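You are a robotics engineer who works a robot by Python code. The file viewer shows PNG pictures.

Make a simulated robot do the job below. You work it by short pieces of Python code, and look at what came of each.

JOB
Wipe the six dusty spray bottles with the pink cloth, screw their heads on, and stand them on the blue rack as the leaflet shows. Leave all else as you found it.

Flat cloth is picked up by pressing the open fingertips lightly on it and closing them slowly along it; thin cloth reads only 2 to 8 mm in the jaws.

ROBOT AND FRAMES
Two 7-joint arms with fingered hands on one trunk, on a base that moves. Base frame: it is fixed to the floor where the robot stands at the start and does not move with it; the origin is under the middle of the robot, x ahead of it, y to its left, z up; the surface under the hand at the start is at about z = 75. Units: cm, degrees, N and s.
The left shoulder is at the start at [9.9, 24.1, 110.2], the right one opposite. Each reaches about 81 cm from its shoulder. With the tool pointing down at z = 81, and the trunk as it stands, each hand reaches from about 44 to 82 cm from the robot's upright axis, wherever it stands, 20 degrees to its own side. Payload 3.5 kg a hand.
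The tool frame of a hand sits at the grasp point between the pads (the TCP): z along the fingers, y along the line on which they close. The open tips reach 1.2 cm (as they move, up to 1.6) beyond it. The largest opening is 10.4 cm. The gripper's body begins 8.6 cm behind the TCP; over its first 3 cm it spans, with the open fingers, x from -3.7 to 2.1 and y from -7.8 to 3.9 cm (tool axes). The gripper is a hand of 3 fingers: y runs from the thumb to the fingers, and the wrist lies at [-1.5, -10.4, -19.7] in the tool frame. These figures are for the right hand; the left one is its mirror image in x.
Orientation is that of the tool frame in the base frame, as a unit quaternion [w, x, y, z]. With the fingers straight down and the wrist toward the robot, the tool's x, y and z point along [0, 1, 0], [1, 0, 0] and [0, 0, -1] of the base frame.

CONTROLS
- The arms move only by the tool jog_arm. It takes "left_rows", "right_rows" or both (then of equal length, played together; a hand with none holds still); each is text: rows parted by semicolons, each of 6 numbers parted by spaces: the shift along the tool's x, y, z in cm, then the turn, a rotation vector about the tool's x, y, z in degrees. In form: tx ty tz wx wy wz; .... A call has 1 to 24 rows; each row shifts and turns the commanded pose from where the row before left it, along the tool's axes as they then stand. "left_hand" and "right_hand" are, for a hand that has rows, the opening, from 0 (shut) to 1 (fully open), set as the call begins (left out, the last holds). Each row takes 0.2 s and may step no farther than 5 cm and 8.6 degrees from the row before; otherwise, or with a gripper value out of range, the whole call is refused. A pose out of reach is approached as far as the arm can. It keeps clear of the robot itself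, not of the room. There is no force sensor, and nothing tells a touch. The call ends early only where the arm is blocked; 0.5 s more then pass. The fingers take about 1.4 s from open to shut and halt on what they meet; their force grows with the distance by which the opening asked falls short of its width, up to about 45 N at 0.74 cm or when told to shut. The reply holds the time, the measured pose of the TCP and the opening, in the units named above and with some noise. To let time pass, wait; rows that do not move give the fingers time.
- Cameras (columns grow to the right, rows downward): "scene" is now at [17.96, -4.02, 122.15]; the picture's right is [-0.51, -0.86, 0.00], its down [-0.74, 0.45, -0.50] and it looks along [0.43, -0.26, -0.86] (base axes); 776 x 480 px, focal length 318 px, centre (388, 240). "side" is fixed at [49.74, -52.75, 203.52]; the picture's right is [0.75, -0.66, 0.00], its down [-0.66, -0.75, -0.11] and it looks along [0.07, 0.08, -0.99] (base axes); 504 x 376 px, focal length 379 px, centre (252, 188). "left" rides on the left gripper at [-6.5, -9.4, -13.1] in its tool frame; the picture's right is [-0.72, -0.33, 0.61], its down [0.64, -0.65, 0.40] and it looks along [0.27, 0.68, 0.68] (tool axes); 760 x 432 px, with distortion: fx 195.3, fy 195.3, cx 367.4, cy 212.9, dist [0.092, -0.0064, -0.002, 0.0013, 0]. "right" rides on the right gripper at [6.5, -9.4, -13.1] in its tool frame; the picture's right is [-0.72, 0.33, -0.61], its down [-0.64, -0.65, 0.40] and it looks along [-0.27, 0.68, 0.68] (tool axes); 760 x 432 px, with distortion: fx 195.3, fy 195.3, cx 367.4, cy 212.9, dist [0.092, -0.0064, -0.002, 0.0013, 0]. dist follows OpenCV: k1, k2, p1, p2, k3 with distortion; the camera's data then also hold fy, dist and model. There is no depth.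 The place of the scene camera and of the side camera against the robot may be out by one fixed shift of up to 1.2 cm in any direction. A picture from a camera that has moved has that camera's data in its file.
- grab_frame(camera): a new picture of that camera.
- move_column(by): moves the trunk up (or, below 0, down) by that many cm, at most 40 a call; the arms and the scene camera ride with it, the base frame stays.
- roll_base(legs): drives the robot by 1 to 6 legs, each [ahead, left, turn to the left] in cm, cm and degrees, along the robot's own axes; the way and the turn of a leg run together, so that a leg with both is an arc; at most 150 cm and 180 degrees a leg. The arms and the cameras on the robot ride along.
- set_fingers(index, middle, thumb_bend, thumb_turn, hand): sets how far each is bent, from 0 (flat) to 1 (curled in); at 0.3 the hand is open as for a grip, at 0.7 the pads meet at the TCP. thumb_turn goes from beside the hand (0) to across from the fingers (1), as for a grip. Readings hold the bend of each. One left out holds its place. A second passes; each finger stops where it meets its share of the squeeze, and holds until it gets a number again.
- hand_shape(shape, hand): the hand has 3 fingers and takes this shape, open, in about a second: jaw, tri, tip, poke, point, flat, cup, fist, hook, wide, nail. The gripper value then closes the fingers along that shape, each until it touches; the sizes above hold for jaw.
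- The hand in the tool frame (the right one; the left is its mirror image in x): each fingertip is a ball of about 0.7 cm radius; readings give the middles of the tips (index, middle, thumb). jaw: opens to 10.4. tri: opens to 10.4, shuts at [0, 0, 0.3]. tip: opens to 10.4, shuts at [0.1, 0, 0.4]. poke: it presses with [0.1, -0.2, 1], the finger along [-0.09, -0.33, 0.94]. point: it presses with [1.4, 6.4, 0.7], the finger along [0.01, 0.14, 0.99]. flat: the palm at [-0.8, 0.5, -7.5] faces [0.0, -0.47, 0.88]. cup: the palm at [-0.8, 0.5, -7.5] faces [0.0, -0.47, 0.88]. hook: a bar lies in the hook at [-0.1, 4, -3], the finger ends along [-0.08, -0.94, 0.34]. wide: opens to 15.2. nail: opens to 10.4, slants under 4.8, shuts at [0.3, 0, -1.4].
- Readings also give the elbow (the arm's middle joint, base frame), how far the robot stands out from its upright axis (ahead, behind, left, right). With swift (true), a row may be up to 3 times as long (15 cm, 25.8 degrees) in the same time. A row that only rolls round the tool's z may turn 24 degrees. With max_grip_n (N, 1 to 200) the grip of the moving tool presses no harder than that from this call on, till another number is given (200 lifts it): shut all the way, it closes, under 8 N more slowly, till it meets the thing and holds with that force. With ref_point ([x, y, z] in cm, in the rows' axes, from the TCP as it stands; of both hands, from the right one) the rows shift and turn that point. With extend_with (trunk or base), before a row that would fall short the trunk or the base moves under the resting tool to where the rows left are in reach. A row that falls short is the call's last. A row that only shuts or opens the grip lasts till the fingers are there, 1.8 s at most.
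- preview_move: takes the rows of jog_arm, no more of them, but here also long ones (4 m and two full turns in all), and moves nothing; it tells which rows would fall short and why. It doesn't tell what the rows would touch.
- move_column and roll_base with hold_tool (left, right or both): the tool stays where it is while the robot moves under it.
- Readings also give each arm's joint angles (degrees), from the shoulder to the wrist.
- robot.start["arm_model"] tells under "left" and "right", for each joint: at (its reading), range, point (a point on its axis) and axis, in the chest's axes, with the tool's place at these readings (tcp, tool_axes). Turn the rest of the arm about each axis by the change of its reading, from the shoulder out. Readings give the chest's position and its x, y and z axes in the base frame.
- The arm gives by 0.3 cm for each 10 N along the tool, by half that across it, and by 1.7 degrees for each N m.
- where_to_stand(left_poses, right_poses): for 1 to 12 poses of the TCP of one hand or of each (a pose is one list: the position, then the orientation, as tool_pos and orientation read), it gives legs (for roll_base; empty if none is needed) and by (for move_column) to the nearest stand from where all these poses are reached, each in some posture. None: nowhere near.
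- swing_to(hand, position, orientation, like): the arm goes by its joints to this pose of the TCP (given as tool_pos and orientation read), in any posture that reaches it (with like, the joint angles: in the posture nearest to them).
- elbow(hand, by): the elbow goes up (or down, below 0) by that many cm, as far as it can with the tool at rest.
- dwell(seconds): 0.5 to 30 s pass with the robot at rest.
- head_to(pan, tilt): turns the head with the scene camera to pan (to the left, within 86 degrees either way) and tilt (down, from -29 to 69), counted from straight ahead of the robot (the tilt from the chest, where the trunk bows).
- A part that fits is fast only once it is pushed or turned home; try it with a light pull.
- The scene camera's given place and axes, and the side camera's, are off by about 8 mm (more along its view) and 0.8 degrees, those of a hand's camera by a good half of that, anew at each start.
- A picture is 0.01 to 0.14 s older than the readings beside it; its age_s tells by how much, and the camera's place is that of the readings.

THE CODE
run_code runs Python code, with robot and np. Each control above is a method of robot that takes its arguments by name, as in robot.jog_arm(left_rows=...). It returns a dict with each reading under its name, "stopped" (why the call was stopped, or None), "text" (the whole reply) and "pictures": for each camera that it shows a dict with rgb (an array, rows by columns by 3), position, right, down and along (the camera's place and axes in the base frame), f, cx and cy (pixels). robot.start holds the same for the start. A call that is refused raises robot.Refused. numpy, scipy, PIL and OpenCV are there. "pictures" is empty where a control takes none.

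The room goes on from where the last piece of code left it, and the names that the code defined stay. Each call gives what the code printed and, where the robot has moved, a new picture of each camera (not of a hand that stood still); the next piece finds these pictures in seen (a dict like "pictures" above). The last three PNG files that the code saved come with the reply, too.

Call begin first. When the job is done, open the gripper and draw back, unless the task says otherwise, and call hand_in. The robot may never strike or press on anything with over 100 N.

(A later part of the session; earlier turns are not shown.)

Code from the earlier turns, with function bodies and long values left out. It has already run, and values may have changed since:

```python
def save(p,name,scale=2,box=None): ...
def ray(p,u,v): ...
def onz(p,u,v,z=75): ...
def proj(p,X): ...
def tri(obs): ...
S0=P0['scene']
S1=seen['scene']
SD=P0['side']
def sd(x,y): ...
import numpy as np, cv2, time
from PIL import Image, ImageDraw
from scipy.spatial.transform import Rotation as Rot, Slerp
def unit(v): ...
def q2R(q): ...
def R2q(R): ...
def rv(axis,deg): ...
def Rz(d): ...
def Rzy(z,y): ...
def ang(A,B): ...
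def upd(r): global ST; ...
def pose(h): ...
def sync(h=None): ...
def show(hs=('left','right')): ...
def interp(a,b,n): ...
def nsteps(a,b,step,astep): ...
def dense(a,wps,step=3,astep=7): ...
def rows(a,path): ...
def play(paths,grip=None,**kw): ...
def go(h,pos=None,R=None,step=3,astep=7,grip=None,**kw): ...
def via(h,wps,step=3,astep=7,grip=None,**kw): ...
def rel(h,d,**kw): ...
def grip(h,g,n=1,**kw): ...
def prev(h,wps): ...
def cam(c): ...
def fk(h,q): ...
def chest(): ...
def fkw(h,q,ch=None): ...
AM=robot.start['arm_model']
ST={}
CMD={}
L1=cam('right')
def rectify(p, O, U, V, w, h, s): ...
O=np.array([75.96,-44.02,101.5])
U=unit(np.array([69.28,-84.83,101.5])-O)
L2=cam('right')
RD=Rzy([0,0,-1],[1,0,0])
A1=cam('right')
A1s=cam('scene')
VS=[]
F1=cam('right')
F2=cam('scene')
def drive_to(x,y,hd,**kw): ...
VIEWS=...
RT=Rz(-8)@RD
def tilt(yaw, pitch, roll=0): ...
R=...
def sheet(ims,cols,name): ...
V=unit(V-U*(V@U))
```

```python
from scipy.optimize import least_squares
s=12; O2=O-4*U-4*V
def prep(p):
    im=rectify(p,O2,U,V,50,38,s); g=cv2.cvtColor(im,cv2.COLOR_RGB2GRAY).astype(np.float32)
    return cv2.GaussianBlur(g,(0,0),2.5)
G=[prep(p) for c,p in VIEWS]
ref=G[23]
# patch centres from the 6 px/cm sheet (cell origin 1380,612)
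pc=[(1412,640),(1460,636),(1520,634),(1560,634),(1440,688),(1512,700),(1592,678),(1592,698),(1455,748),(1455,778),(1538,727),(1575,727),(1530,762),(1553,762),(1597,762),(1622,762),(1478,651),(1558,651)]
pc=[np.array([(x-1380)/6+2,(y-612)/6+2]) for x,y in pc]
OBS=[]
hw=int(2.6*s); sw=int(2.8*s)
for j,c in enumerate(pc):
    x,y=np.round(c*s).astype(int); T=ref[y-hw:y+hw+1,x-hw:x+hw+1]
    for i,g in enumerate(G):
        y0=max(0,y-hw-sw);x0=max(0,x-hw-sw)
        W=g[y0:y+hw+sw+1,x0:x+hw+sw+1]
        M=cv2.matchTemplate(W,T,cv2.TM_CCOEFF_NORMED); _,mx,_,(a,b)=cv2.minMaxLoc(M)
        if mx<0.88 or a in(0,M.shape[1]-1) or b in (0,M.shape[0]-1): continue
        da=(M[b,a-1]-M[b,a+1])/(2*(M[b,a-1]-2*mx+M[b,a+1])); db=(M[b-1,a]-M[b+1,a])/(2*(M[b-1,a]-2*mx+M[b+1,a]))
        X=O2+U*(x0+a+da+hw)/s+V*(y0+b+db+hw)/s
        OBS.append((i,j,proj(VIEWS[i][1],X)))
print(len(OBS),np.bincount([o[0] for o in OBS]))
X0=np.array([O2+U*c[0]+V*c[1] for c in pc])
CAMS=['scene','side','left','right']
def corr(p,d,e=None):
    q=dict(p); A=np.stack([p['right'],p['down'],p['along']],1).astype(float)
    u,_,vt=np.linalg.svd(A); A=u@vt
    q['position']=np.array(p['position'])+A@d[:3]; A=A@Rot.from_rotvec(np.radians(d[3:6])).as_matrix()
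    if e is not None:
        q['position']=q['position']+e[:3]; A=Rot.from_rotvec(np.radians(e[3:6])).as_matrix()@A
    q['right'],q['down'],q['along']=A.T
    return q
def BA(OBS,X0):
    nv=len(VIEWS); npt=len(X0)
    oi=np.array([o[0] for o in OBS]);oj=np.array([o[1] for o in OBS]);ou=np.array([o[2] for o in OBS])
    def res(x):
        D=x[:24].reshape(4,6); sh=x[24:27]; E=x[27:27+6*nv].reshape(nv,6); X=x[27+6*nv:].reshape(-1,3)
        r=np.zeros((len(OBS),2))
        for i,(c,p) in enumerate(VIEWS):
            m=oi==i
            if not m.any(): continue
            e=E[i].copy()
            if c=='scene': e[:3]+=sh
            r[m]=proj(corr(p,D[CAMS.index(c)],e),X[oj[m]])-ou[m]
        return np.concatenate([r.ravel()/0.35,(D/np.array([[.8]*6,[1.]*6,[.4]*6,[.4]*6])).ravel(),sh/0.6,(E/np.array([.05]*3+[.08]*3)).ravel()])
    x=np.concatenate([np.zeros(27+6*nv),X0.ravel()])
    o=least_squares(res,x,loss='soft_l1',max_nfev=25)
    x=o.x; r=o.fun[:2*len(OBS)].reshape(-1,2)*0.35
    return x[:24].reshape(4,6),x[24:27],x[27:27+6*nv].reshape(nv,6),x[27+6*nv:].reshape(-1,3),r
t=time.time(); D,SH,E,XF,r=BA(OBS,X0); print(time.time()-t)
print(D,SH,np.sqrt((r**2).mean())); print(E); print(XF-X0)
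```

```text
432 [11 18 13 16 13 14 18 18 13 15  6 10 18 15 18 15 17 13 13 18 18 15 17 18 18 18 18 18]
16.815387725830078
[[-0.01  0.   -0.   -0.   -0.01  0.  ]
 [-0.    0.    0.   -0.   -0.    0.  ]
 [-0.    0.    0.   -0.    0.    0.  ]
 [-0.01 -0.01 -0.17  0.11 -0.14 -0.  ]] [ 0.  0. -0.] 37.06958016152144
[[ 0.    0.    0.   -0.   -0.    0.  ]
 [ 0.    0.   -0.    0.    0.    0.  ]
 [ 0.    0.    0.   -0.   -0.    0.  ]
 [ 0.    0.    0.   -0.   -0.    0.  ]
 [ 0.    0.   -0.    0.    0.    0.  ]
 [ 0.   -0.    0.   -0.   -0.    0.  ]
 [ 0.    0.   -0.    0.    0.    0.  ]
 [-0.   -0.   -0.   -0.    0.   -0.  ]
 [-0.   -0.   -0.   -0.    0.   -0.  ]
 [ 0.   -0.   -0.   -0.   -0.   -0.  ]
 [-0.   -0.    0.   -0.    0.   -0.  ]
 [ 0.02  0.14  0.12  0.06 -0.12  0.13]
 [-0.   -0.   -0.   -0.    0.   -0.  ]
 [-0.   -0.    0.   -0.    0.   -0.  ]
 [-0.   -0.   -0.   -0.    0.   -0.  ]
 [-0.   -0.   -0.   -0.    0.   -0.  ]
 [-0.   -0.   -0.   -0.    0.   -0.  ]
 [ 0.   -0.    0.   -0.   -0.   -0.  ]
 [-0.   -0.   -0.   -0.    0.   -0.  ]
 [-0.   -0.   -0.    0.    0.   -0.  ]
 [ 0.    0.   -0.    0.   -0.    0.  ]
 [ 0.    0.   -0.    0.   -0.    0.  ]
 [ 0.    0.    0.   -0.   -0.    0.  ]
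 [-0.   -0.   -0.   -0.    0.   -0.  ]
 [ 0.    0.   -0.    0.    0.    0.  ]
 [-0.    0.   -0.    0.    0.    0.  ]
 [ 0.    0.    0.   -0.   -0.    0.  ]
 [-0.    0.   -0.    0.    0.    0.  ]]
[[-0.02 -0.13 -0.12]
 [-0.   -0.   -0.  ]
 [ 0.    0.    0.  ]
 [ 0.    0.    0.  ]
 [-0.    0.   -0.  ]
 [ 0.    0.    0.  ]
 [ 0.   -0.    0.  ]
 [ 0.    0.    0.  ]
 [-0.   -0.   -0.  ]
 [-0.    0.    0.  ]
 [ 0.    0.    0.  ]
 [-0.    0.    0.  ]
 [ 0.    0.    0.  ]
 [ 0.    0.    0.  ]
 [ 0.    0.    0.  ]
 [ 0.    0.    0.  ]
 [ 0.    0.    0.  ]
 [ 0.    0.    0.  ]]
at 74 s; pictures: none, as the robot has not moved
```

```python
def inside(p,uv): return 2<uv[0]<p['rgb'].shape[1]-2 and 2<uv[1]<p['rgb'].shape[0]-2
OB2=[o for o in OBS if inside(VIEWS[o[0]][1],o[2]) and np.linalg.norm(proj(VIEWS[o[0]][1],X0[o[1]])-o[2])<25]
print(len(OB2))
def gn(res,x,it=6,rob=None):
    for k in range(it):
        r=res(x); J=np.zeros((len(r),len(x)))
        for i in range(len(x)):
            y=x.copy(); y[i]+=1e-4; J[:,i]=(res(y)-r)/1e-4
        w=1/np.sqrt(1+(r/2)**2) if k>0 else np.ones(len(r))
        H=(J*w[:,None]).T@(J*w[:,None]); x=x-np.linalg.solve(H+1e-9*np.eye(len(x)),(J*w[:,None]).T@(r*w))
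    return x,res(x),np.sqrt(np.diag(np.linalg.inv(H+1e-9*np.eye(len(x)))))
def BA(OBS,X0,it=4):
    nv=len(VIEWS); npt=len(X0)
    oi=np.array([o[0] for o in OBS]);oj=np.array([o[1] for o in OBS]);ou=np.array([o[2] for o in OBS])
    def res(x):
        D=x[:24].reshape(4,6); sh=x[24:27]; E=x[27:27+6*nv].reshape(nv,6); X=x[27+6*nv:].reshape(-1,3)
        r=np.zeros((len(OBS),2))
        for i,(c,p) in enumerate(VIEWS):
            m=oi==i
            if not m.any(): continue
            e=E[i].copy()
            if c=='scene': e[:3]+=sh
            r[m]=proj(corr(p,D[CAMS.index(c)],e),X[oj[m]])-ou[m]
        return np.concatenate([r.ravel()/0.3,(D/np.array([[.8]*6,[1.]*6,[.4]*6,[.4]*6])).ravel(),sh/0.6,(E/np.array([.05]*3+[.08]*3)).ravel()])
    x,r,sg=gn(res,np.concatenate([np.zeros(27+6*nv),X0.ravel()]),it)
    print('sig',sg[:27])
    return x[:24].reshape(4,6),x[24:27],x[27:27+6*nv].reshape(nv,6),x[27+6*nv:].reshape(-1,3),r[:2*len(OBS)].reshape(-1,2)*0.3
t=time.time(); D,SH,E,XF,r=BA(OB2,X0); print(time.time()-t)
print(D,SH,np.sqrt((r**2).mean())); print(np.abs(E).max(1)); print((XF-X0)[:6])
```

```text
403
sig [0.11 0.15 0.12 0.07 0.07 0.06 0.42 0.39 0.29 0.2  0.22 0.17 0.1  0.12 0.09 0.11 0.09 0.07 0.09 0.08 0.07 0.08 0.08 0.07 0.13 0.13 0.19]
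5.261713266372681
[[-0.03  0.11 -1.03 -0.17 -0.68  0.22]
 [-0.05 -0.2  -0.21 -0.31  0.05 -0.27]
 [ 0.05  0.03 -0.38  0.04 -0.23  0.1 ]
 [ 0.3   0.14 -0.11 -0.04  0.43 -0.12]] [ 0.5  -0.12  0.17] 0.45532052219419783
[0.01 0.   0.03 0.01 0.02 0.01 0.01 0.   0.08 0.06 0.06 0.03 0.08 0.03 0.14 0.03 0.03 0.01 0.08 0.22 0.1  0.09 0.05 0.07 0.01 0.01 0.   0.01]
[[ 0.25 -0.03  0.08]
 [ 0.27 -0.12  0.09]
 [ 0.29 -0.25  0.05]
 [ 0.31 -0.33  0.05]
 [ 0.19 -0.06  0.01]
 [ 0.21 -0.18 -0.03]]
at 74 s; pictures: none, as the robot has not moved
```

```python
src2=r'''
def fix(c,p):
    e=np.zeros(6)
    if c=='scene': e[:3]=SH
    q=corr(p,D[CAMS.index(c)],e); q['name']=c; return q
def cam(c):
    r=robot.grab_frame(camera=c); return fix(c,r['pictures'][c])
def look(p,X,half=10,n=500,up=(0,0,1)):
    X=np.asarray(X,float); o=np.array(p['position']); a=X-o; d=np.linalg.norm(a); a/=d
    r=np.cross(a,up)
    if np.linalg.norm(r)<0.15: r=np.cross(a,[1,0,0])
    r=unit(r); dn=np.cross(a,r); f=n/2*d/half
    us,vs=np.meshgrid(np.arange(n)-n/2,np.arange(n)-n/2)
    dirs=a+us[...,None]/f*r+vs[...,None]/f*dn
    uv=proj(p,o+dirs).astype(np.float32)
    cs=(dirs@np.array(p['along']))/np.linalg.norm(dirs,axis=-1); uv[cs<0.36]=-10
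    im=cv2.remap(np.ascontiguousarray(p['rgb']),uv[...,0],uv[...,1],cv2.INTER_CUBIC)
    return dict(position=o,right=r,down=dn,along=a,f=f,cx=n/2,cy=n/2,rgb=im)
def draw(v,curves,col=(255,0,0),w=1,im=None):
    im=np.ascontiguousarray(v['rgb'].copy()) if im is None else im
    for c in curves:
        c=np.atleast_2d(c); uv=proj(v,c)
        if not np.all(np.abs(uv)<1e5): continue
        if len(c)==1: cv2.drawMarker(im,tuple(int(x) for x in np.round(uv[0])),col,cv2.MARKER_CROSS,9,w)
        else: cv2.polylines(im,[np.round(uv*16).astype(np.int32)],False,col,w,cv2.LINE_AA,4)
    return im
def circ(c,r,n=(0,0,1),k=48):
    n=unit(n); a=unit(np.cross(n,[1,0,0] if abs(n[0])<0.9 else [0,1,0])); b=np.cross(n,a)
    t=np.linspace(0,2*np.pi,k+1)[:,None]; return np.asarray(c,float)+r*(np.cos(t)*a+np.sin(t)*b)
def ball(v,c,r): return circ(c,r,np.asarray(c)-v['position'])
def ticks(im,step=50):
    im=np.ascontiguousarray(im.copy())
    for x in range(0,im.shape[1],step):
        cv2.line(im,(x,0),(x,8 if x%100==0 else 4),(255,255,255),1)
    for y in range(0,im.shape[0],step):
        cv2.line(im,(0,y),(8 if y%100==0 else 4,y),(255,255,255),1)
    return im
def sheet(ims,cols,name):
    ims=[i['rgb'] if isinstance(i,dict) else i for i in ims]
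    h=max(i.shape[0] for i in ims); w=max(i.shape[1] for i in ims); n=int(np.ceil(len(ims)/cols))
    S=np.zeros((h*n,w*cols,3),np.uint8)
    for k,i in enumerate(ims): S[(k//cols)*h:(k//cols)*h+i.shape[0],(k%cols)*w:(k%cols)*w+i.shape[1]]=i
    Image.fromarray(S).save(name)
def tips(h):
    p,R=pose(h); return p+np.array(ST[h+'_fingertips'])@R.T
'''
open('lib2.py','w').write(src2); exec(src2)
FV=[fix(c,p) for c,p in VIEWS]
for i,p in enumerate(FV):
    X=np.array([41.5,-54.4,82]); uv=proj(p,X); 
    d=X-p['position']
    print(i,p['name'],uv,round(np.linalg.norm(d)),round(np.degrees(np.arcsin(-d[2]/np.linalg.norm(d)))))
LV=[look(FV[i],[41.5,-54.4,82],9,500) for i in (1,10,14,16,20,21)]
sheet([ticks(v['rgb']) for v in LV],3,'a.png')
```

```text
0 scene [562.   133.03] 69 36
1 scene [534.68 338.65] 70 41
2 scene [479.05 126.37] 69 37
3 scene [293.71 185.37] 69 38
4 scene [911.   686.36] 75 41
5 scene [378.2  127.59] 78 43
6 scene [483.12 247.36] 88 53
7 side [235.47 248.5 ] 122 86
8 right [-29.62 571.31] 23 88
9 right [ 58250866.3  -15073351.32] 30 58
10 right [305.06 282.76] 34 66
11 right [ 27.57 161.88] 44 56
12 right [242.44 207.13] 62 63
13 left [621.27 154.38] 69 56
14 right [135.31 283.77] 35 63
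15 right [-180.26  470.6 ] 35 75
16 right [ 49.79 572.58] 30 63
17 right [178.   187.61] 38 42
18 right [135.08 444.92] 35 82
19 left [586.91 200.44] 46 53
20 left [717.15 321.86] 35 55
21 left [508.64 278.48] 38 48
22 left [539.97 200.07] 43 44
23 left [620.73 340.83] 39 58
24 scene [387.62 359.87] 88 56
25 scene [560.95 253.84] 88 52
26 scene [292.21 281.89] 88 54
27 scene [499.86 458.28] 90 56
at 74 s; pictures: a.png
```

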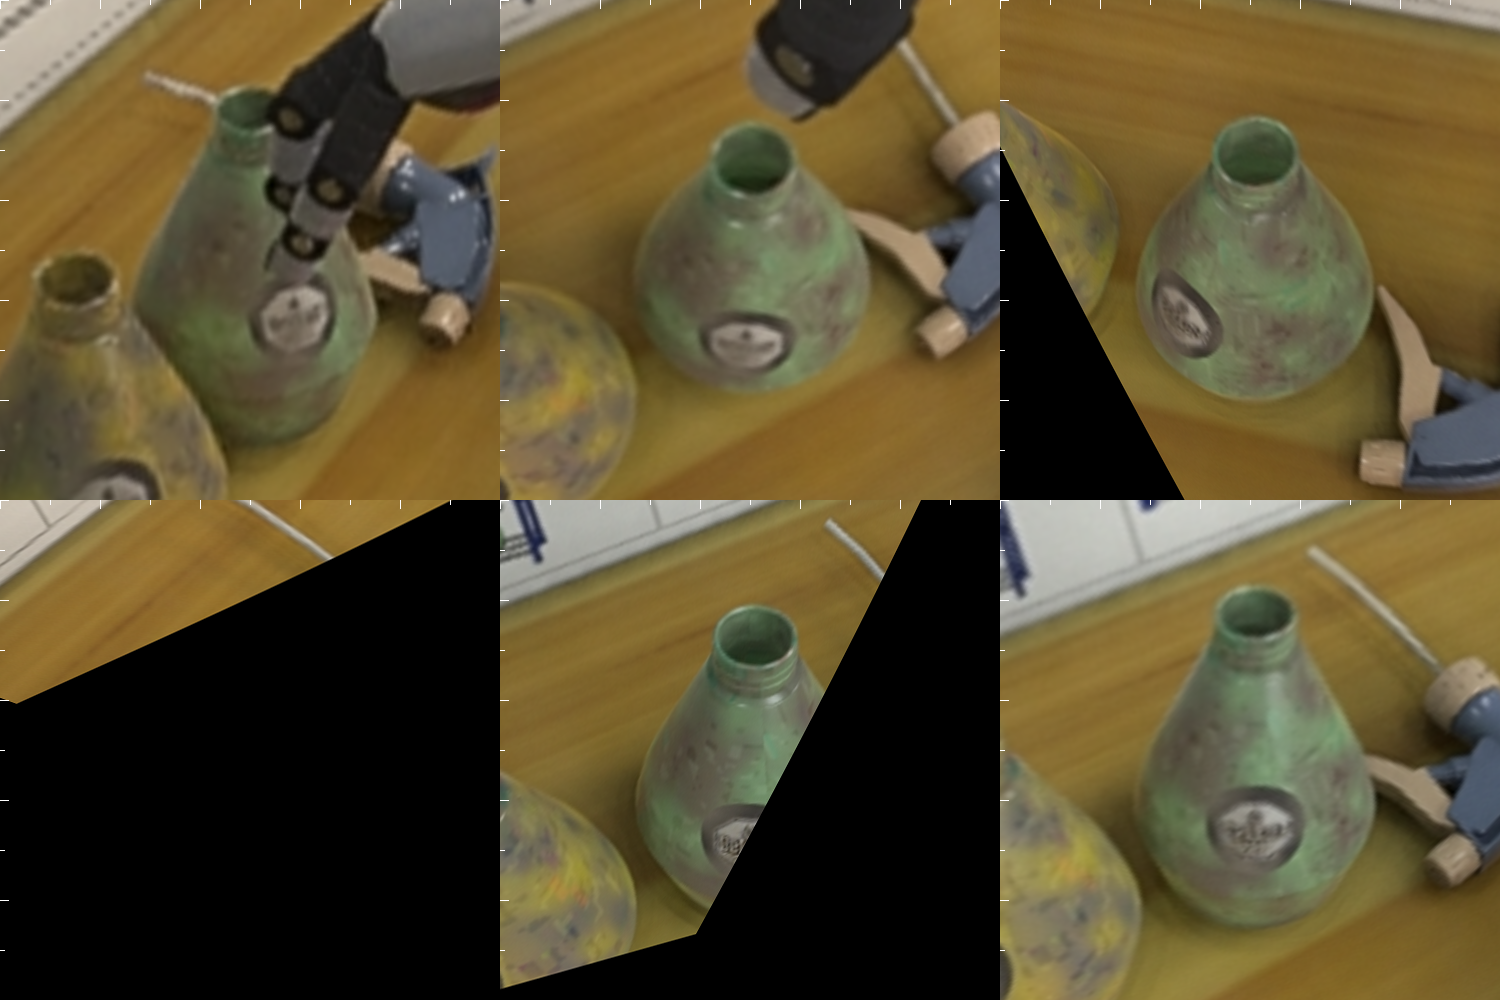

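```python
print(tri([(LV[1],254,158),(LV[2],255,151),(LV[4],255,136),(LV[5],256,113)]))
for pos,R in [([20,-72,98],tilt(15,75)),([22,-68,98],tilt(30,75)),([26,-56,99],tilt(40,75))]:
    print(prev('right',[(pos,R)]))
```

```text
(array([ 41.51, -54.58,  88.33]), array([0.09, 0.12, 0.2 , 0.07]))
right hand would fall short: row 1 (row 1: joint 7 at its end (1 is at the shoulder); short by 5.5 cm and 32.0 degrees; another posture of the arm reaches the last pose; with extend_with the robot looks for a place from which the rows are in reach)
right fingertips at the last pose, as now bent (base frame): [[20.9, -71.1, 100.1], [21.3, -72.8, 100.1], [19.8, -72.2, 95.6]]
right hand would fall short: row 1 (row 1: joint 7 at its end (1 is at the shoulder); short by 7.8 cm and 47.0 degrees; the last pose is in reach with the trunk moved by -10.0 cm; with extend_with the robot looks for a place from which the rows are in reach)
right fingertips at the last pose, as now bent (base frame): [[22.7, -67.0, 100.1], [23.5, -68.4, 100.1], [21.9, -68.2, 95.6]]
right hand would fall short: row 1 (row 1: joint 7 at its end (1 is at the shoulder); short by 9.9 cm and 44.0 degrees; another posture of the arm reaches the last pose; with extend_with the robot looks for a place from which the rows are in reach)
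right fingertips at the last pose, as now bent (base frame): [[26.5, -54.9, 101.1], [27.6, -56.2, 101.1], [26.0, -56.3, 96.6]]
at 74 s; pictures: scene, side
```

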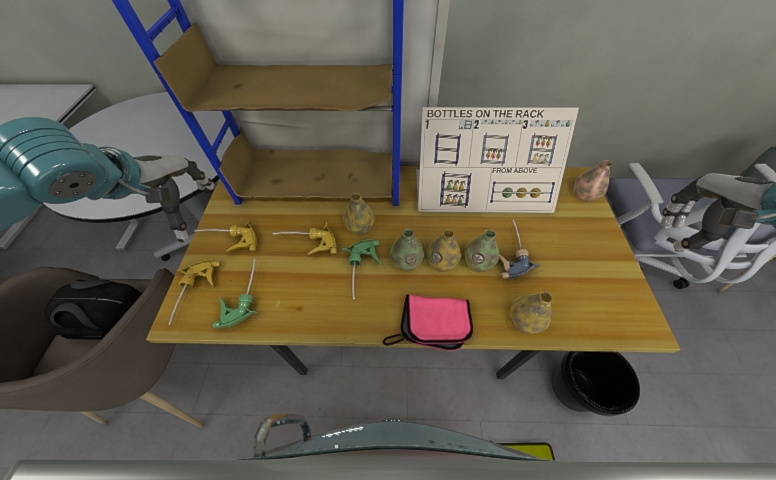

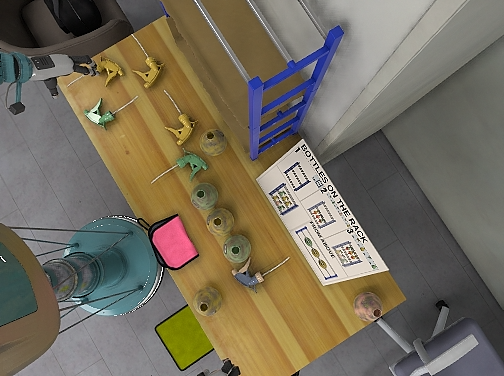

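```python
src3=r'''
LIM=np.array(AM['right']['range'],float)
_AX={h:np.array([unit(a) for a in AM[h]['axis']]) for h in ('left','right')}
_PT={h:np.array(AM[h]['point'],float) for h in ('left','right')}
def _rod(a,t):
    K=np.array([[0,-a[2],a[1]],[a[2],0,-a[0]],[-a[1],a[0],0]]); return np.eye(3)+np.sin(t)*K+(1-np.cos(t))*(K@K)
def fk(h,q):
    m=AM[h]; R=np.eye(3); t=np.zeros(3); pts=np.zeros((7,3)); axs=np.zeros((7,3))
    for i in range(7):
        a=_AX[h][i]; p=_PT[h][i]; pts[i]=R@p+t; axs[i]=R@a
        Ri=_rod(a,np.radians(q[i]-m['at'][i])); t=R@(p-Ri@p)+t; R=R@Ri
    return R@np.array(m['tcp'])+t, R@np.array(m['tool_axes']).T, pts, axs
def margin(q): return float(np.min(np.minimum(q-LIM[:,0],LIM[:,1]-q)))
def ik(h,pos,R,q0,ch=None,it=40,null=0.0):
    c,C=ch or chest(); pt=C.T@(np.asarray(pos,float)-c); Rt=C.T@R; q=np.array(q0,float)
    for k in range(it):
        p,Rc,pts,axs=fk(h,q)
        e=np.concatenate([pt-p,20*cv2.Rodrigues(Rt@Rc.T)[0].ravel()])
        if np.linalg.norm(e)<0.02 and (null==0 or k>=it-6): break
        J=np.concatenate([np.cross(axs,p-pts).T,20*axs.T])
        lo=q-LIM[:,0]; hi=LIM[:,1]-q
        g=np.exp(-lo/12)-np.exp(-hi/12)
        Jp=J.T@np.linalg.inv(J@J.T+0.5*np.eye(6))
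        dq=Jp@e
        if k<it-6: dq=dq+(np.eye(7)-Jp@J)@(g*null)
        s=np.abs(dq).max()
        if s>0.4: dq*=0.4/s
        q=np.clip(q+np.degrees(dq),LIM[:,0],LIM[:,1])
    p,Rc,_,_=fk(h,q)
    return q,np.linalg.norm(np.concatenate([pt-p,20*cv2.Rodrigues(Rt@Rc.T)[0].ravel()]))
def sols(h,pos,R,n=24,ch=None,seed=0):
    rng=np.random.default_rng(seed); out=[]; sg=1 if h=='left' else -1
    for k in range(n):
        q0=np.array([30,45,0,80,0,0,0.])+rng.uniform(-1,1,7)*np.array([50,35,70,30,140,90,150])
        q,e=ik(h,pos,R,q0,ch,it=45,null=0.3)
        if e<0.1:
            el=fk(h,q)[2][3]
            if sg*el[1]<20: continue
            if not any(np.abs(q-o[0]).max()<25 for o in out): out.append((q,margin(q),el))
    out.sort(key=lambda o:-o[1]); return out
def track(h,path,q0,ch=None,null=0.25):
    q=np.array(q0,float); Q=[];E=[]
    for p,R in path:
        q,e=ik(h,p,R,q,ch,it=12,null=null); Q.append(q);E.append(e)
    return np.array(Q),np.array(E)
def qnow(h): return np.array(ST[h+'_joint angles'],float)
def swing(h,pos,R,like=None):
    a=dict(hand=h,position=[float(x) for x in pos],orientation=R2q(R))
    if like is not None: a['like']=[float(x) for x in like]
    r=upd(robot.swing_to(**a)); 
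    if r['stopped']: print('STOPPED',r['stopped']); sync(h)
    else: CMD[h]=(np.array(pos,float),R)
    return r
def shake(h,yaw,pitch=0,roll=0):
    # side grip: tool z horizontal at yaw, pitched down by pitch, index/camera side up
    z=Rz(yaw)@np.array([1.,0,0]); y=Rz(yaw)@np.array([0,-1. if h=='right' else 1.,0])
    return rv(Rz(yaw)@np.array([0,1.,0]),pitch)@Rzy(z,y)@rv([0,0,1],roll)
'''
open('lib3.py','w').write(src3); exec(src3)
t=time.time()
for pos,R in [([12,-66,88],shake('right',50,5)),([10,-55,88],shake('right',70,5)),([35,-30,88],RT),([35,-30,88],Rz(90)@RT),([35,-30,88],Rz(-90)@RT),([35,-30,88],Rz(180)@RT)]:
    print(pos)
    for q,m,el in sols('right',pos,R)[:3]: print('  ',np.round(q),round(m),np.round(el))
print(time.time()-t)
```

```text
[12, -66, 88]
   [ -3.  17.  43.  33. -63.  81. 131.] 31 [  2. -35. -28.]
   [ -8.  25.  13.  33. -30.  74. 124.] 31 [  1. -38. -27.]
   [  6.  44. -79.  33.  59.  80. 101.] 31 [  5. -43. -24.]
[10, -55, 88]
   [ -5.  42. -49.  47.  16.  71. 104.] 44 [  2. -43. -24.]
   [-13.  25.   0.  47. -34.  74. 124.] 41 [ -2. -37. -27.]
   [ 10.  46. -86.  47.  46.  77.  93.] 38 [  6. -44. -23.]
[35, -30, 88]
   [ 44.   8. -81.  71.   7. -64.  78.] 31 [ 23. -25. -21.]
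   [ 26.  -1. -49.  71. -12. -63.  53.] 22 [ 17. -21. -26.]
   [  68.    3. -121.   71. -151.   56.  -73.] 13 [ 30. -23. -13.]
[35, -30, 88]
   [ 52.   5. -71.  39.  91. -52. -75.] 28 [ 26. -24. -18.]
   [  65.    4. -113.   39.  -42.   39.   96.] 27 [ 29. -24. -14.]
   [ 48.   3. -60.  39. -99.  56. 105.] 26 [ 26. -23. -19.]
[35, -30, 88]
[35, -30, 88]
5.7043726444244385
at 74 s; pictures: none, as the robot has not moved
```

```python
C0=np.array([26.5,-34.5,76.5])
LV=[look(FV[i],C0,12,500) for i in (0,6,7,12,13,19)]
sheet([ticks(v['rgb']) for v in LV],3,'a.png')
def ortho(p,c,z,half=12,s=20):
    # top view, table frame: up = ahead
    Uo=Rz(TH)@np.array([0,-1.,0]); Vo=Rz(TH)@np.array([-1.,0,0]); c=np.array([c[0],c[1],z])
    hx,hy=(half,half) if np.isscalar(half) else half
    return rectify(p,c-hx*Uo-hy*Vo,Uo,Vo,2*hx,2*hy,s)
OV=FV[6]
a,b=onz(OV,147.5,339),onz(OV,679,349); print(a,b,np.degrees(np.arctan2(*(a-b)[:2])))
print(onz(FV[7],56,79),onz(FV[7],406,299))
TH=-8.6
```

```text
[31.33 31.78 75.  ] [ 11.42 -94.28  75.  ] 8.97574981550372
[31.87 31.53 75.  ] [  72.89 -104.15   75.  ]
at 74 s; pictures: a.png
```

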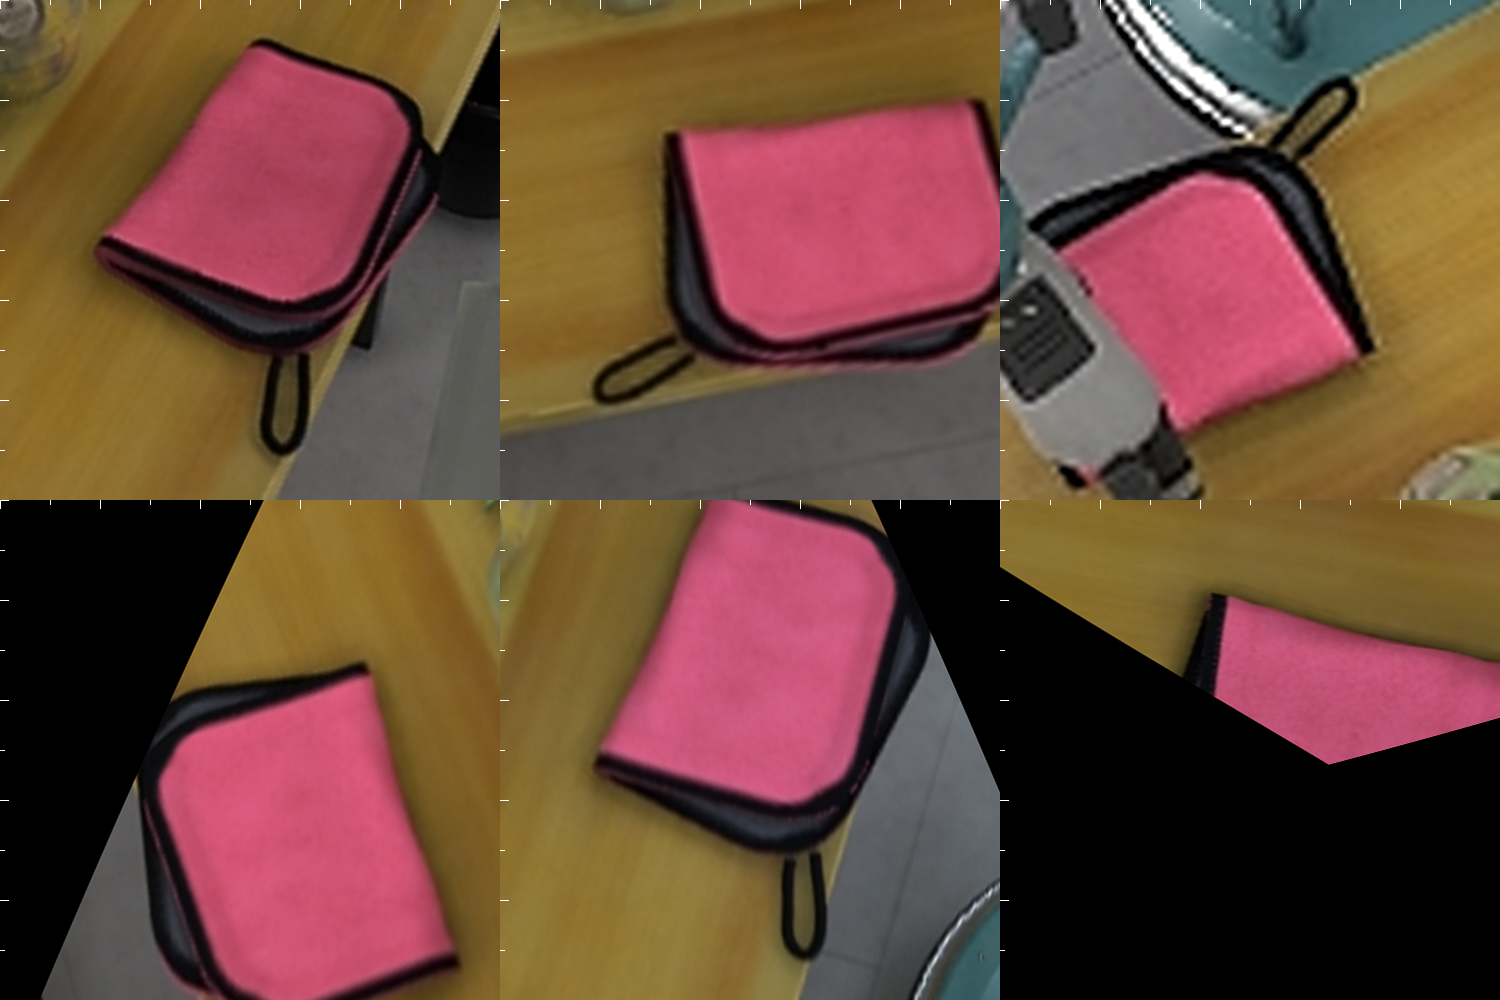

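```python
TH=-8.7
print('far-left',*tri([(LV[0],106,240),(LV[1],172,135),(LV[2],366,351),(LV[3],366,669),(LV[4],103,257),(LV[5],218,96)]))
print('far-right',*tri([(LV[0],260,42),(LV[1],473,101),(LV[3],455,461)]))
print('near-left top',*tri([(LV[0],318,305),(LV[1],258,340),(LV[2],240,172),(LV[3],160,255),(LV[4],325,305)]))
print('loop tip',*tri([(LV[0],283,452),(LV[1],97,394),(LV[2],350,82),(LV[4],305,457)]))
print('bottom near-left',*tri([(LV[0],290,352),(LV[1],187,343),(LV[2],285,152),(LV[4],302,352)]))
B={'Y1':[58.85,-22.9],'G1':[44.53,-34.62],'Y2':[42.91,-44.46],'G2':[41.5,-54.58],'Y3':[23.45,-60.79],'P':[60.61,-96.07]}
ims=[];MV={}
for k,idx in {'Y1':(0,6,7,10,13),'G1':(0,6,7,10,13),'Y2':(0,6,7,10,13),'G2':(6,7,10,13,14),'Y3':(0,6,7,11,12),'P':(1,6,7,9,11)}.items():
    MV[k]=[look(FV[i],B[k]+[88.3],3,200) for i in idx]
    ims+=[draw(v,[circ(B[k]+[88.3],1.27)]) for v in MV[k]]
sheet(ims,5,'a.png')
sheet([ticks(ortho(FV[6],[26,-38],77.5,14,20)),ticks(ortho(FV[7],[26,-38],77.5,14,20))],2,'b.png')
```

```text
far-left [ 33.13 -37.44  68.68] [ 2.67  5.17  5.41 18.48  2.91  4.82]
far-right [ 29.93 -47.84  76.51] [0.28 0.24 0.17]
near-left top [ 22.64 -32.71  75.85] [0.07 0.72 0.48 0.17 0.23]
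loop tip [ 22.54 -25.28  75.33] [0.11 0.1  0.06 0.06]
bottom near-left [ 23.41 -30.09  75.6 ] [0.05 0.07 0.12 0.06]
at 74 s; pictures: a.png, b.png
```

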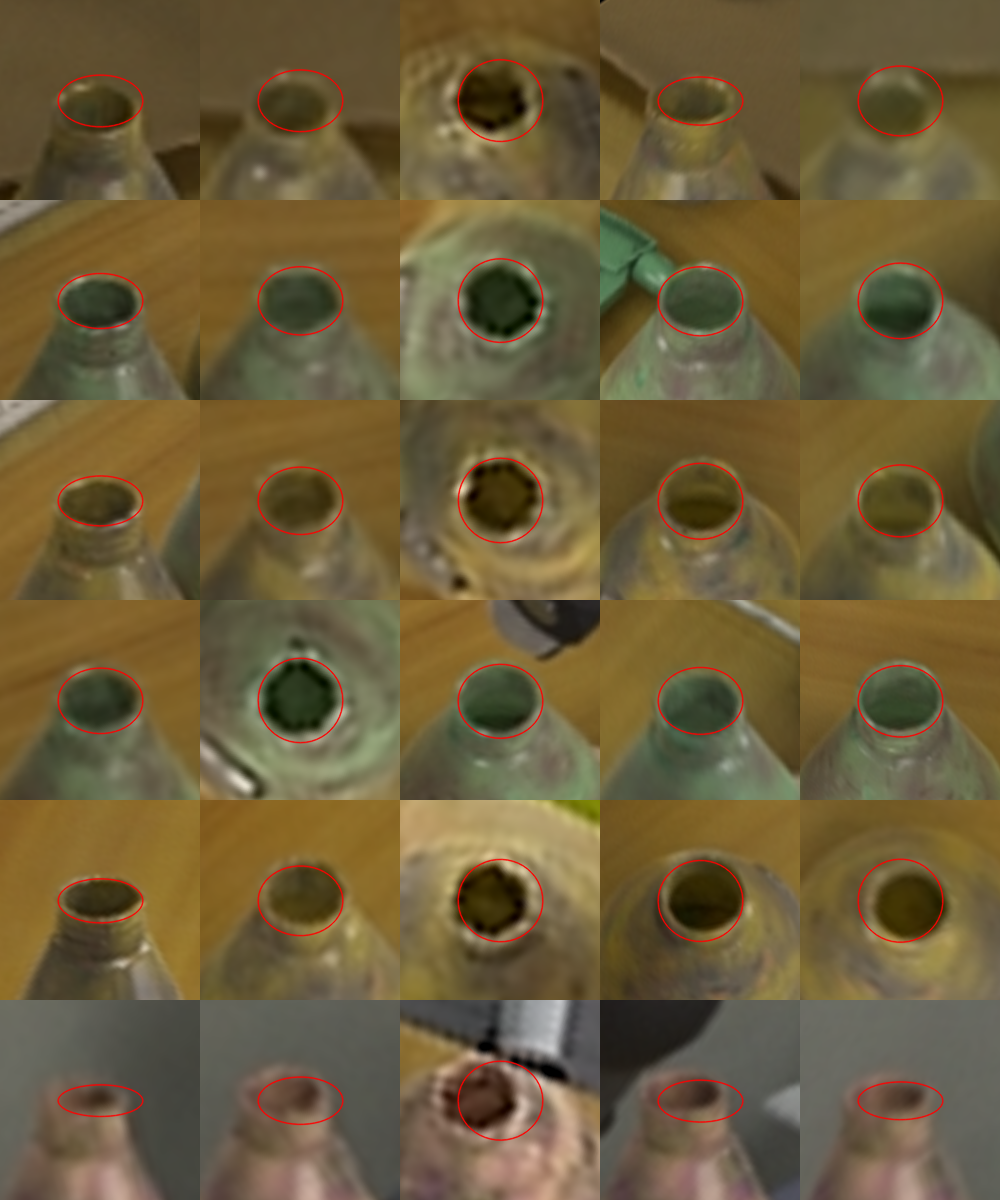

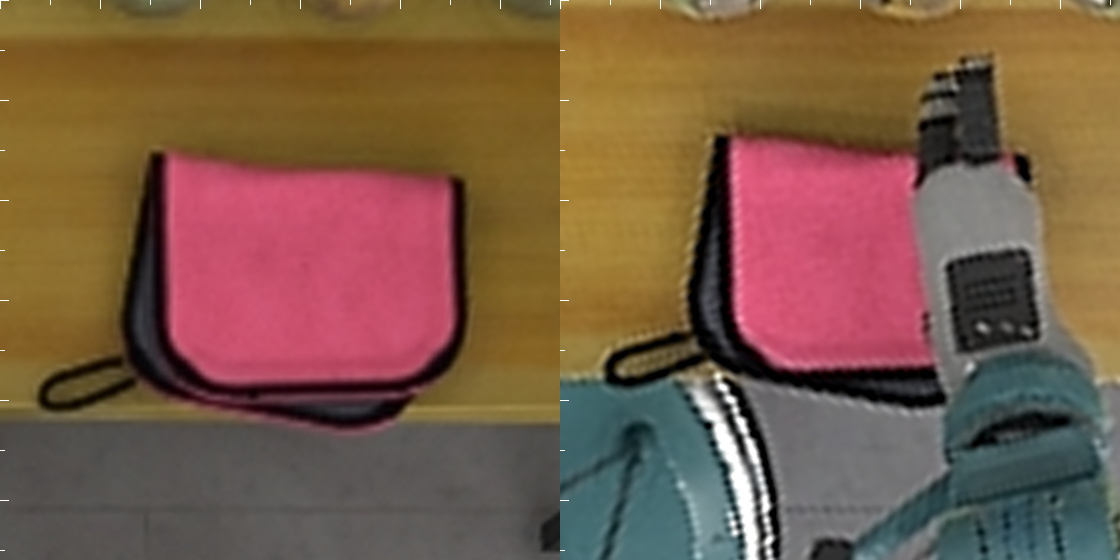

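```python
T0=np.array([31.6,31.7,0]); TU=Rz(-8.9)@np.array([0,-1.,0]); TV=Rz(-8.9)@np.array([1.,0,0]); TH=-8.9
def W(u,v,z=75): return T0+u*TU+v*TV+np.array([0,0,z])
def UV(p): d=np.array([p[0],p[1],0])-T0; return np.array([d@TU,d@TV])
def chmodel(bx,by,hd,z):
    zs=[110.56,122.8,130.5,138.5,160]; x=np.interp(z,zs,[7.91,4.0,2.24,1.06,0]); pt=np.interp(z,zs,[12.8,6.6,3.56,1.66,0])
    return np.array([bx,by,z])+Rz(hd)@np.array([x,0,0]), Rz(hd)@rv([0,1,0],pt)
mo={'Y1':[(100,103),(99,103),(94,99),(95,102),(96,102)],'G1':[(99,101),(98,101),(100,100),(100,99),(98,100)],'Y2':[(99,102),(97,99),(99,97),(101,96),(99,100)],'Y3':[(100,100),(102,95),(93,99),(101,97),(108,102)],'P':[(85,96),(92,93),(80,97),(88,93),(92,95)]}
for k,o in mo.items():
    X,e=tri([(v,*uv) for v,uv in zip(MV[k],o)]); print(k,X,e,UV(X)); B[k]=list(X[:2])
PP=np.array(B['P']+[87.4])
for bx,by,hd,z in [(0,-28,12,111),(0,-28,0,111),(-1,-30,12,111),(2,-30,12,111)]:
    ch=chmodel(bx,by,hd,z)
    for pit in (0,6):
        s=sols('right',PP,tilt(-45,pit),8,ch); print(bx,by,hd,z,pit,[(np.round(q),round(m)) for q,m,e in s[:1]])
print(robot.where_to_stand(right_poses=[[float(x) for x in PP]+R2q(tilt(-45,0))])['text'])
```

```text
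Y1 [ 58.71 -22.83  88.31] [0.01 0.05 0.03 0.03 0.08] [49.67 35.22]
G1 [ 44.55 -34.59  88.27] [0.01 0.03 0.04 0.02 0.03] [63.49 23.05]
Y2 [ 42.99 -44.45  88.25] [0.06 0.04 0.02 0.08 0.04] [73.47 23.04]
Y3 [ 23.47 -60.99  88.2 ] [0.02 0.07 0.02 0.09 0.09] [92.83  6.31]
P [ 61.13 -96.15  88.28] [0.03 0.1  0.15 0.04 0.07] [121.74  48.95]
0 -28 12 111 0 [(array([ 83.,  38.,  71.,  46., -43., -66., -23.]), 44)]
0 -28 12 111 6 [(array([ 78.,  33.,  72.,  57., -36., -64., -28.]), 51)]
0 -28 0 111 0 [(array([ 96.,  26.,  84.,  32., -70., -54., -16.]), 30)]
0 -28 0 111 6 [(array([ 81.,  22.,  59.,  48., -36., -61., -16.]), 45)]
-1 -30 12 111 0 [(array([ 83.,  34.,  72.,  51., -45., -66., -23.]), 49)]
-1 -30 12 111 6 [(array([ 79.,  29.,  73.,  61., -38., -64., -28.]), 51)]
2 -30 12 111 0 [(array([ 80.,  31.,  73.,  61., -40., -71., -29.]), 44)]
2 -30 12 111 6 [(array([ 75.,  27.,  73.,  70., -33., -70., -31.]), 45)]
legs: [[22.5, -15.0, 0.0]]
by: -30.0
at 74 s; pictures: scene, side
```

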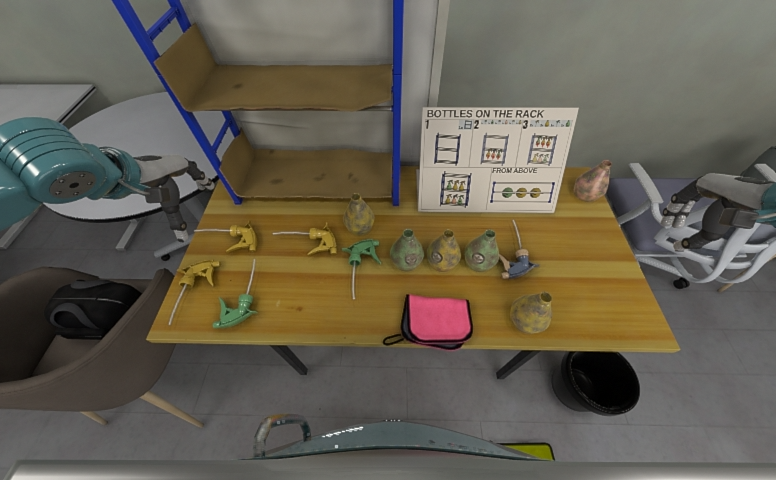

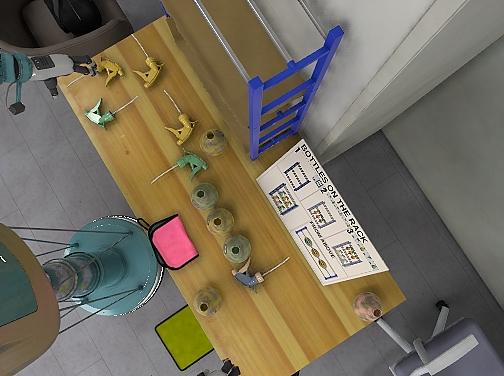

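```python
print(OV['position'])
R=shake('right',60,0,40); print(R)
s=sols('right',[24,-34,128],R,12); print([(np.round(q),round(m),np.round(e)) for q,m,e in s[:4]])
print(prev('right',[([24,-34,128],R)]))
R=shake('right',60,0,-40); print(R)
s=sols('right',[24,-34,128],R,12); print([(np.round(q),round(m),np.round(e)) for q,m,e in s[:4]])
print(prev('right',[([24,-34,128],R)]))
```

```text
[ -1.16 -24.21 152.18]
[[ 0.56  0.66  0.5 ]
 [-0.32 -0.38  0.87]
 [ 0.77 -0.64  0.  ]]
[]
right hand would fall short: row 1 (row 1: joint 4 at its end (1 is at the shoulder); short by 12.6 cm and 31.0 degrees; the last pose is in reach with the trunk moved by 10.0 cm; with extend_with the robot looks for a place from which the rows are in reach)
right fingertips at the last pose, as now bent (base frame): [[26.2, -34.7, 127.0], [25.2, -34.2, 125.7], [22.6, -32.8, 129.5]]
[[-0.56  0.66  0.5 ]
 [ 0.32 -0.38  0.87]
 [ 0.77  0.64  0.  ]]
[(array([  -7.,   27.,  -21.,  136., -136.,    2., -144.]), 8, array([  1., -37., -27.])), (array([ 34.,  57., -73., 136.,  99.,  43.,  -4.]), 8, array([ 13., -48., -15.])), (array([ -6.,  30., -23., 136., -49.,  -2., 130.]), 8, array([  2., -38., -27.])), (array([ -6.,  30., -23., 136., 122.,   3., -41.]), 8, array([  2., -38., -27.]))]
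every row is in reach
right fingertips at the last pose, as now bent (base frame): [[25.5, -34.3, 129.9], [26.5, -34.9, 128.6], [22.7, -32.8, 126.4]]
at 74 s; pictures: scene, side
```

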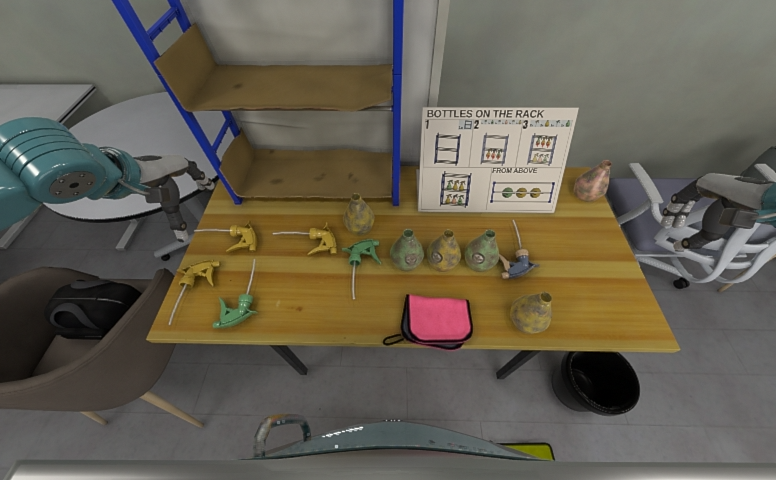

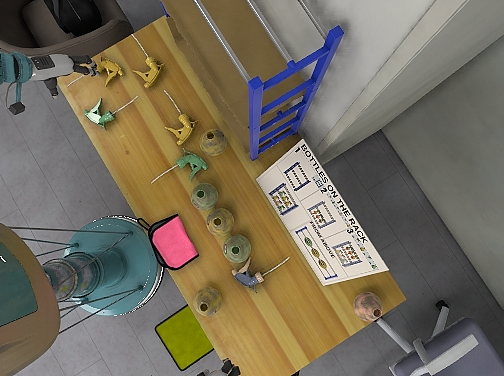

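```python
R=shake('right',60,0,-45)
go('right',[27,-36,128],R,grip=0.245); show('right')
robot.head_to(pan=-15,tilt=42)
def toolgrid(v,h,ys=range(-8,9,2),zs=range(-12,5,2),x=0):
    p,R=pose(h); cs=[np.array([[x,y,zs[0]],[x,y,zs[-1]]])@R.T+p for y in ys]+[np.array([[x,ys[0],z],[x,ys[-1],z]])@R.T+p for z in zs]
    im=draw(v,cs,(0,200,255)); im=(0.35*im+0.65*v['rgb']).astype(np.uint8)
    im=draw(v,[ball(v,t,0.7) for t in tips(h)]+[p],(255,0,0),1,im); return im
ims=[]
for g in (0.245,0.0,0.85,1.0):
    grip('right',g); robot.dwell(seconds=0.5); p=cam('scene'); P,Rr=pose('right'); print(g,ST['right_finger_gap'],ST['right_fingertips'],ST['right_bend'])
    v=look(p,P-5*Rr[:,2],10,600,up=-Rr[:,2]); ims.append(toolgrid(v,'right'))
sheet(ims,2,'a.png')
```

```text
right pos [ 26.9  -36.15 127.78] err [-0.1  -0.15 -0.22] aerr 0.3 z [ 0.51  0.86 -0.  ] y [ 0.61 -0.36  0.71] gap 2.52 q [ -6.  16. -10. 128. -73.  18. 150.] elb [-14. -55. 109.]
 t 78.2 base [-11.95, -22.65, -7.9] chest [-10.7, -22.99, 138.54] stopped None
0.245 2.52 [[0.58, 1.98, 0.37], [-1.14, 1.93, 0.38], [0.0, -2.08, 0.28]] [0.6, 0.61, 0.61, 1.0]
0.0 0.0 [[0.56, 0.43, 0.41], [-1.14, 0.08, 0.28], [-0.07, -0.18, 0.13]] [0.71, 0.72, 0.7, 1.0]
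0.85 8.84 [[0.57, 5.12, 0.41], [-1.13, 5.16, 0.41], [0.01, -5.11, 0.27]] [0.36, 0.36, 0.36, 0.98]
1.0 9.68 [[0.56, 5.49, 0.42], [-1.11, 5.88, 0.41], [0.0, -5.86, 0.08]] [0.32, 0.3, 0.35, 0.97]
at 89 s; pictures: scene, right, side, a.png
```

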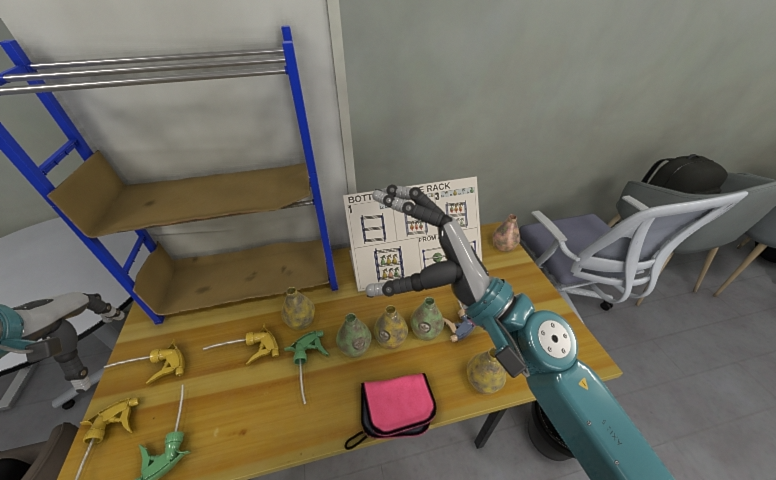

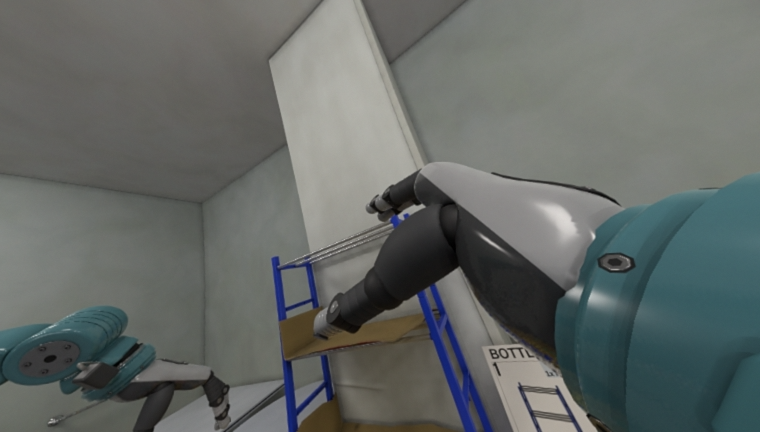

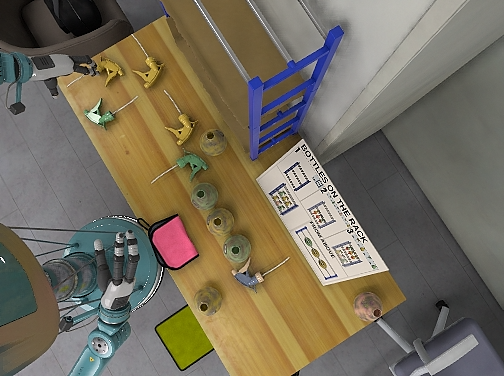

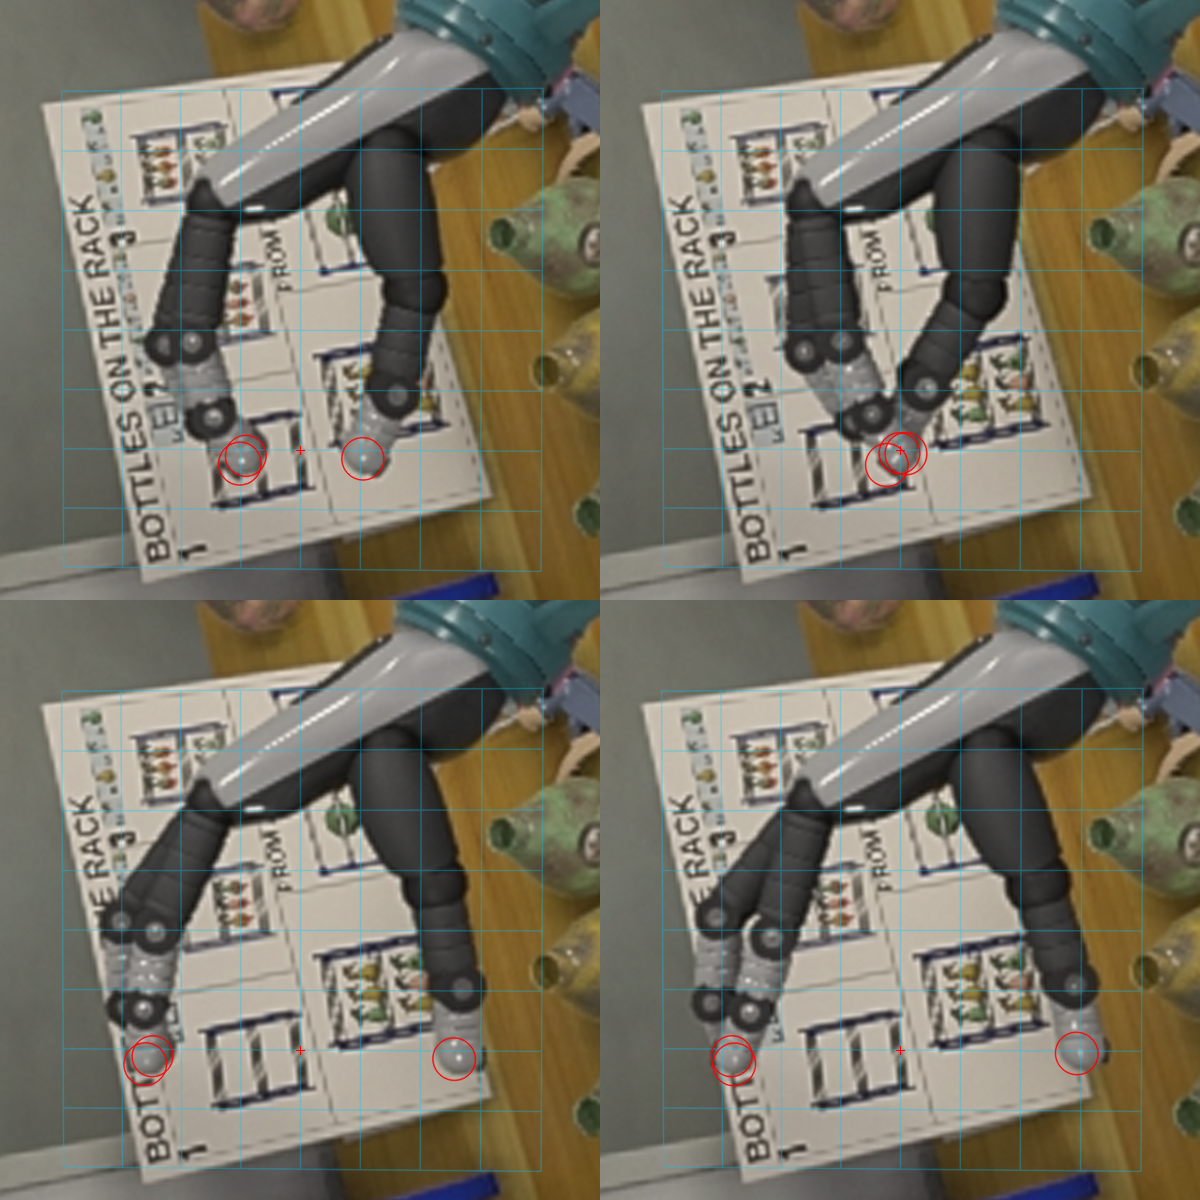

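```python
go('right',[32,-62,108],tilt(-25,15),grip=0.6); go('left',[38,8,106],tilt(0,15)); show()
r=upd(robot.move_column(by=-26,hold_tool='both')); sync(); show(); print(ST['stands out'])
drive_to(-1,-28,4); show()
robot.head_to(pan=-45,tilt=35)
```

```text
left pos [ 37.98   8.15 105.88] err [-0.02  0.15 -0.12] aerr 0.1 z [ 0.26 -0.   -0.97] y [0.97 0.   0.26] gap 10.35 q [ 35.  78. -62. 121.  12. -49.  81.] elb [  5.  28. 132.]
right pos [ 32.08 -61.95 108.27] err [0.08 0.05 0.27] aerr 0.3 z [ 0.24 -0.11 -0.97] y [ 0.87 -0.41  0.26] gap 6.25 q [ 43.  63. -61. 120.  14. -71.  80.] elb [ -4. -74. 128.]
 t 95.8 base [-11.95, -22.65, -7.9] chest [-10.67, -22.89, 138.45] stopped None
left pos [ 37.93   8.18 105.9 ] err [0. 0. 0.] aerr 0.0 z [ 0.26  0.   -0.97] y [0.97 0.   0.26] gap 10.35 q [ 66.  97. -31. 138.  68. -71.  56.] elb [  5.  29. 115.]
right pos [ 32.01 -61.8  108.22] err [0. 0. 0.] aerr 0.0 z [ 0.24 -0.11 -0.96] y [ 0.87 -0.41  0.26] gap 6.25 q [  82.   66.  -38.  134.   55. -105.   64.] elb [  4. -76. 110.]
 t 100.4 base [-11.95, -22.65, -7.9] chest [-4.65, -23.67, 112.56] stopped None
[54.3, 24.0, 61.1, 58.3]
base [-1.0, -28.37, 4.0] None
left pos [ 41.39  12.47 105.81] err [0. 0. 0.] aerr 0.0 z [ 0.25  0.05 -0.97] y [0.94 0.2  0.26] gap 10.35 q [ 66.  97. -31. 138.  68. -71.  56.] elb [  4.  26. 116.]
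right pos [ 50.18 -57.37 108.1 ] err [0. 0. 0.] aerr 0.0 z [ 0.25 -0.06 -0.97] y [ 0.94 -0.22  0.26] gap 6.25 q [  82.   66.  -38.  134.   55. -105.   64.] elb [ 26. -77. 110.]
 t 102.6 base [-1.0, -28.37, 4.0] chest [6.31, -27.66, 112.63] stopped None
at 104 s; pictures: scene, right, left, side
```

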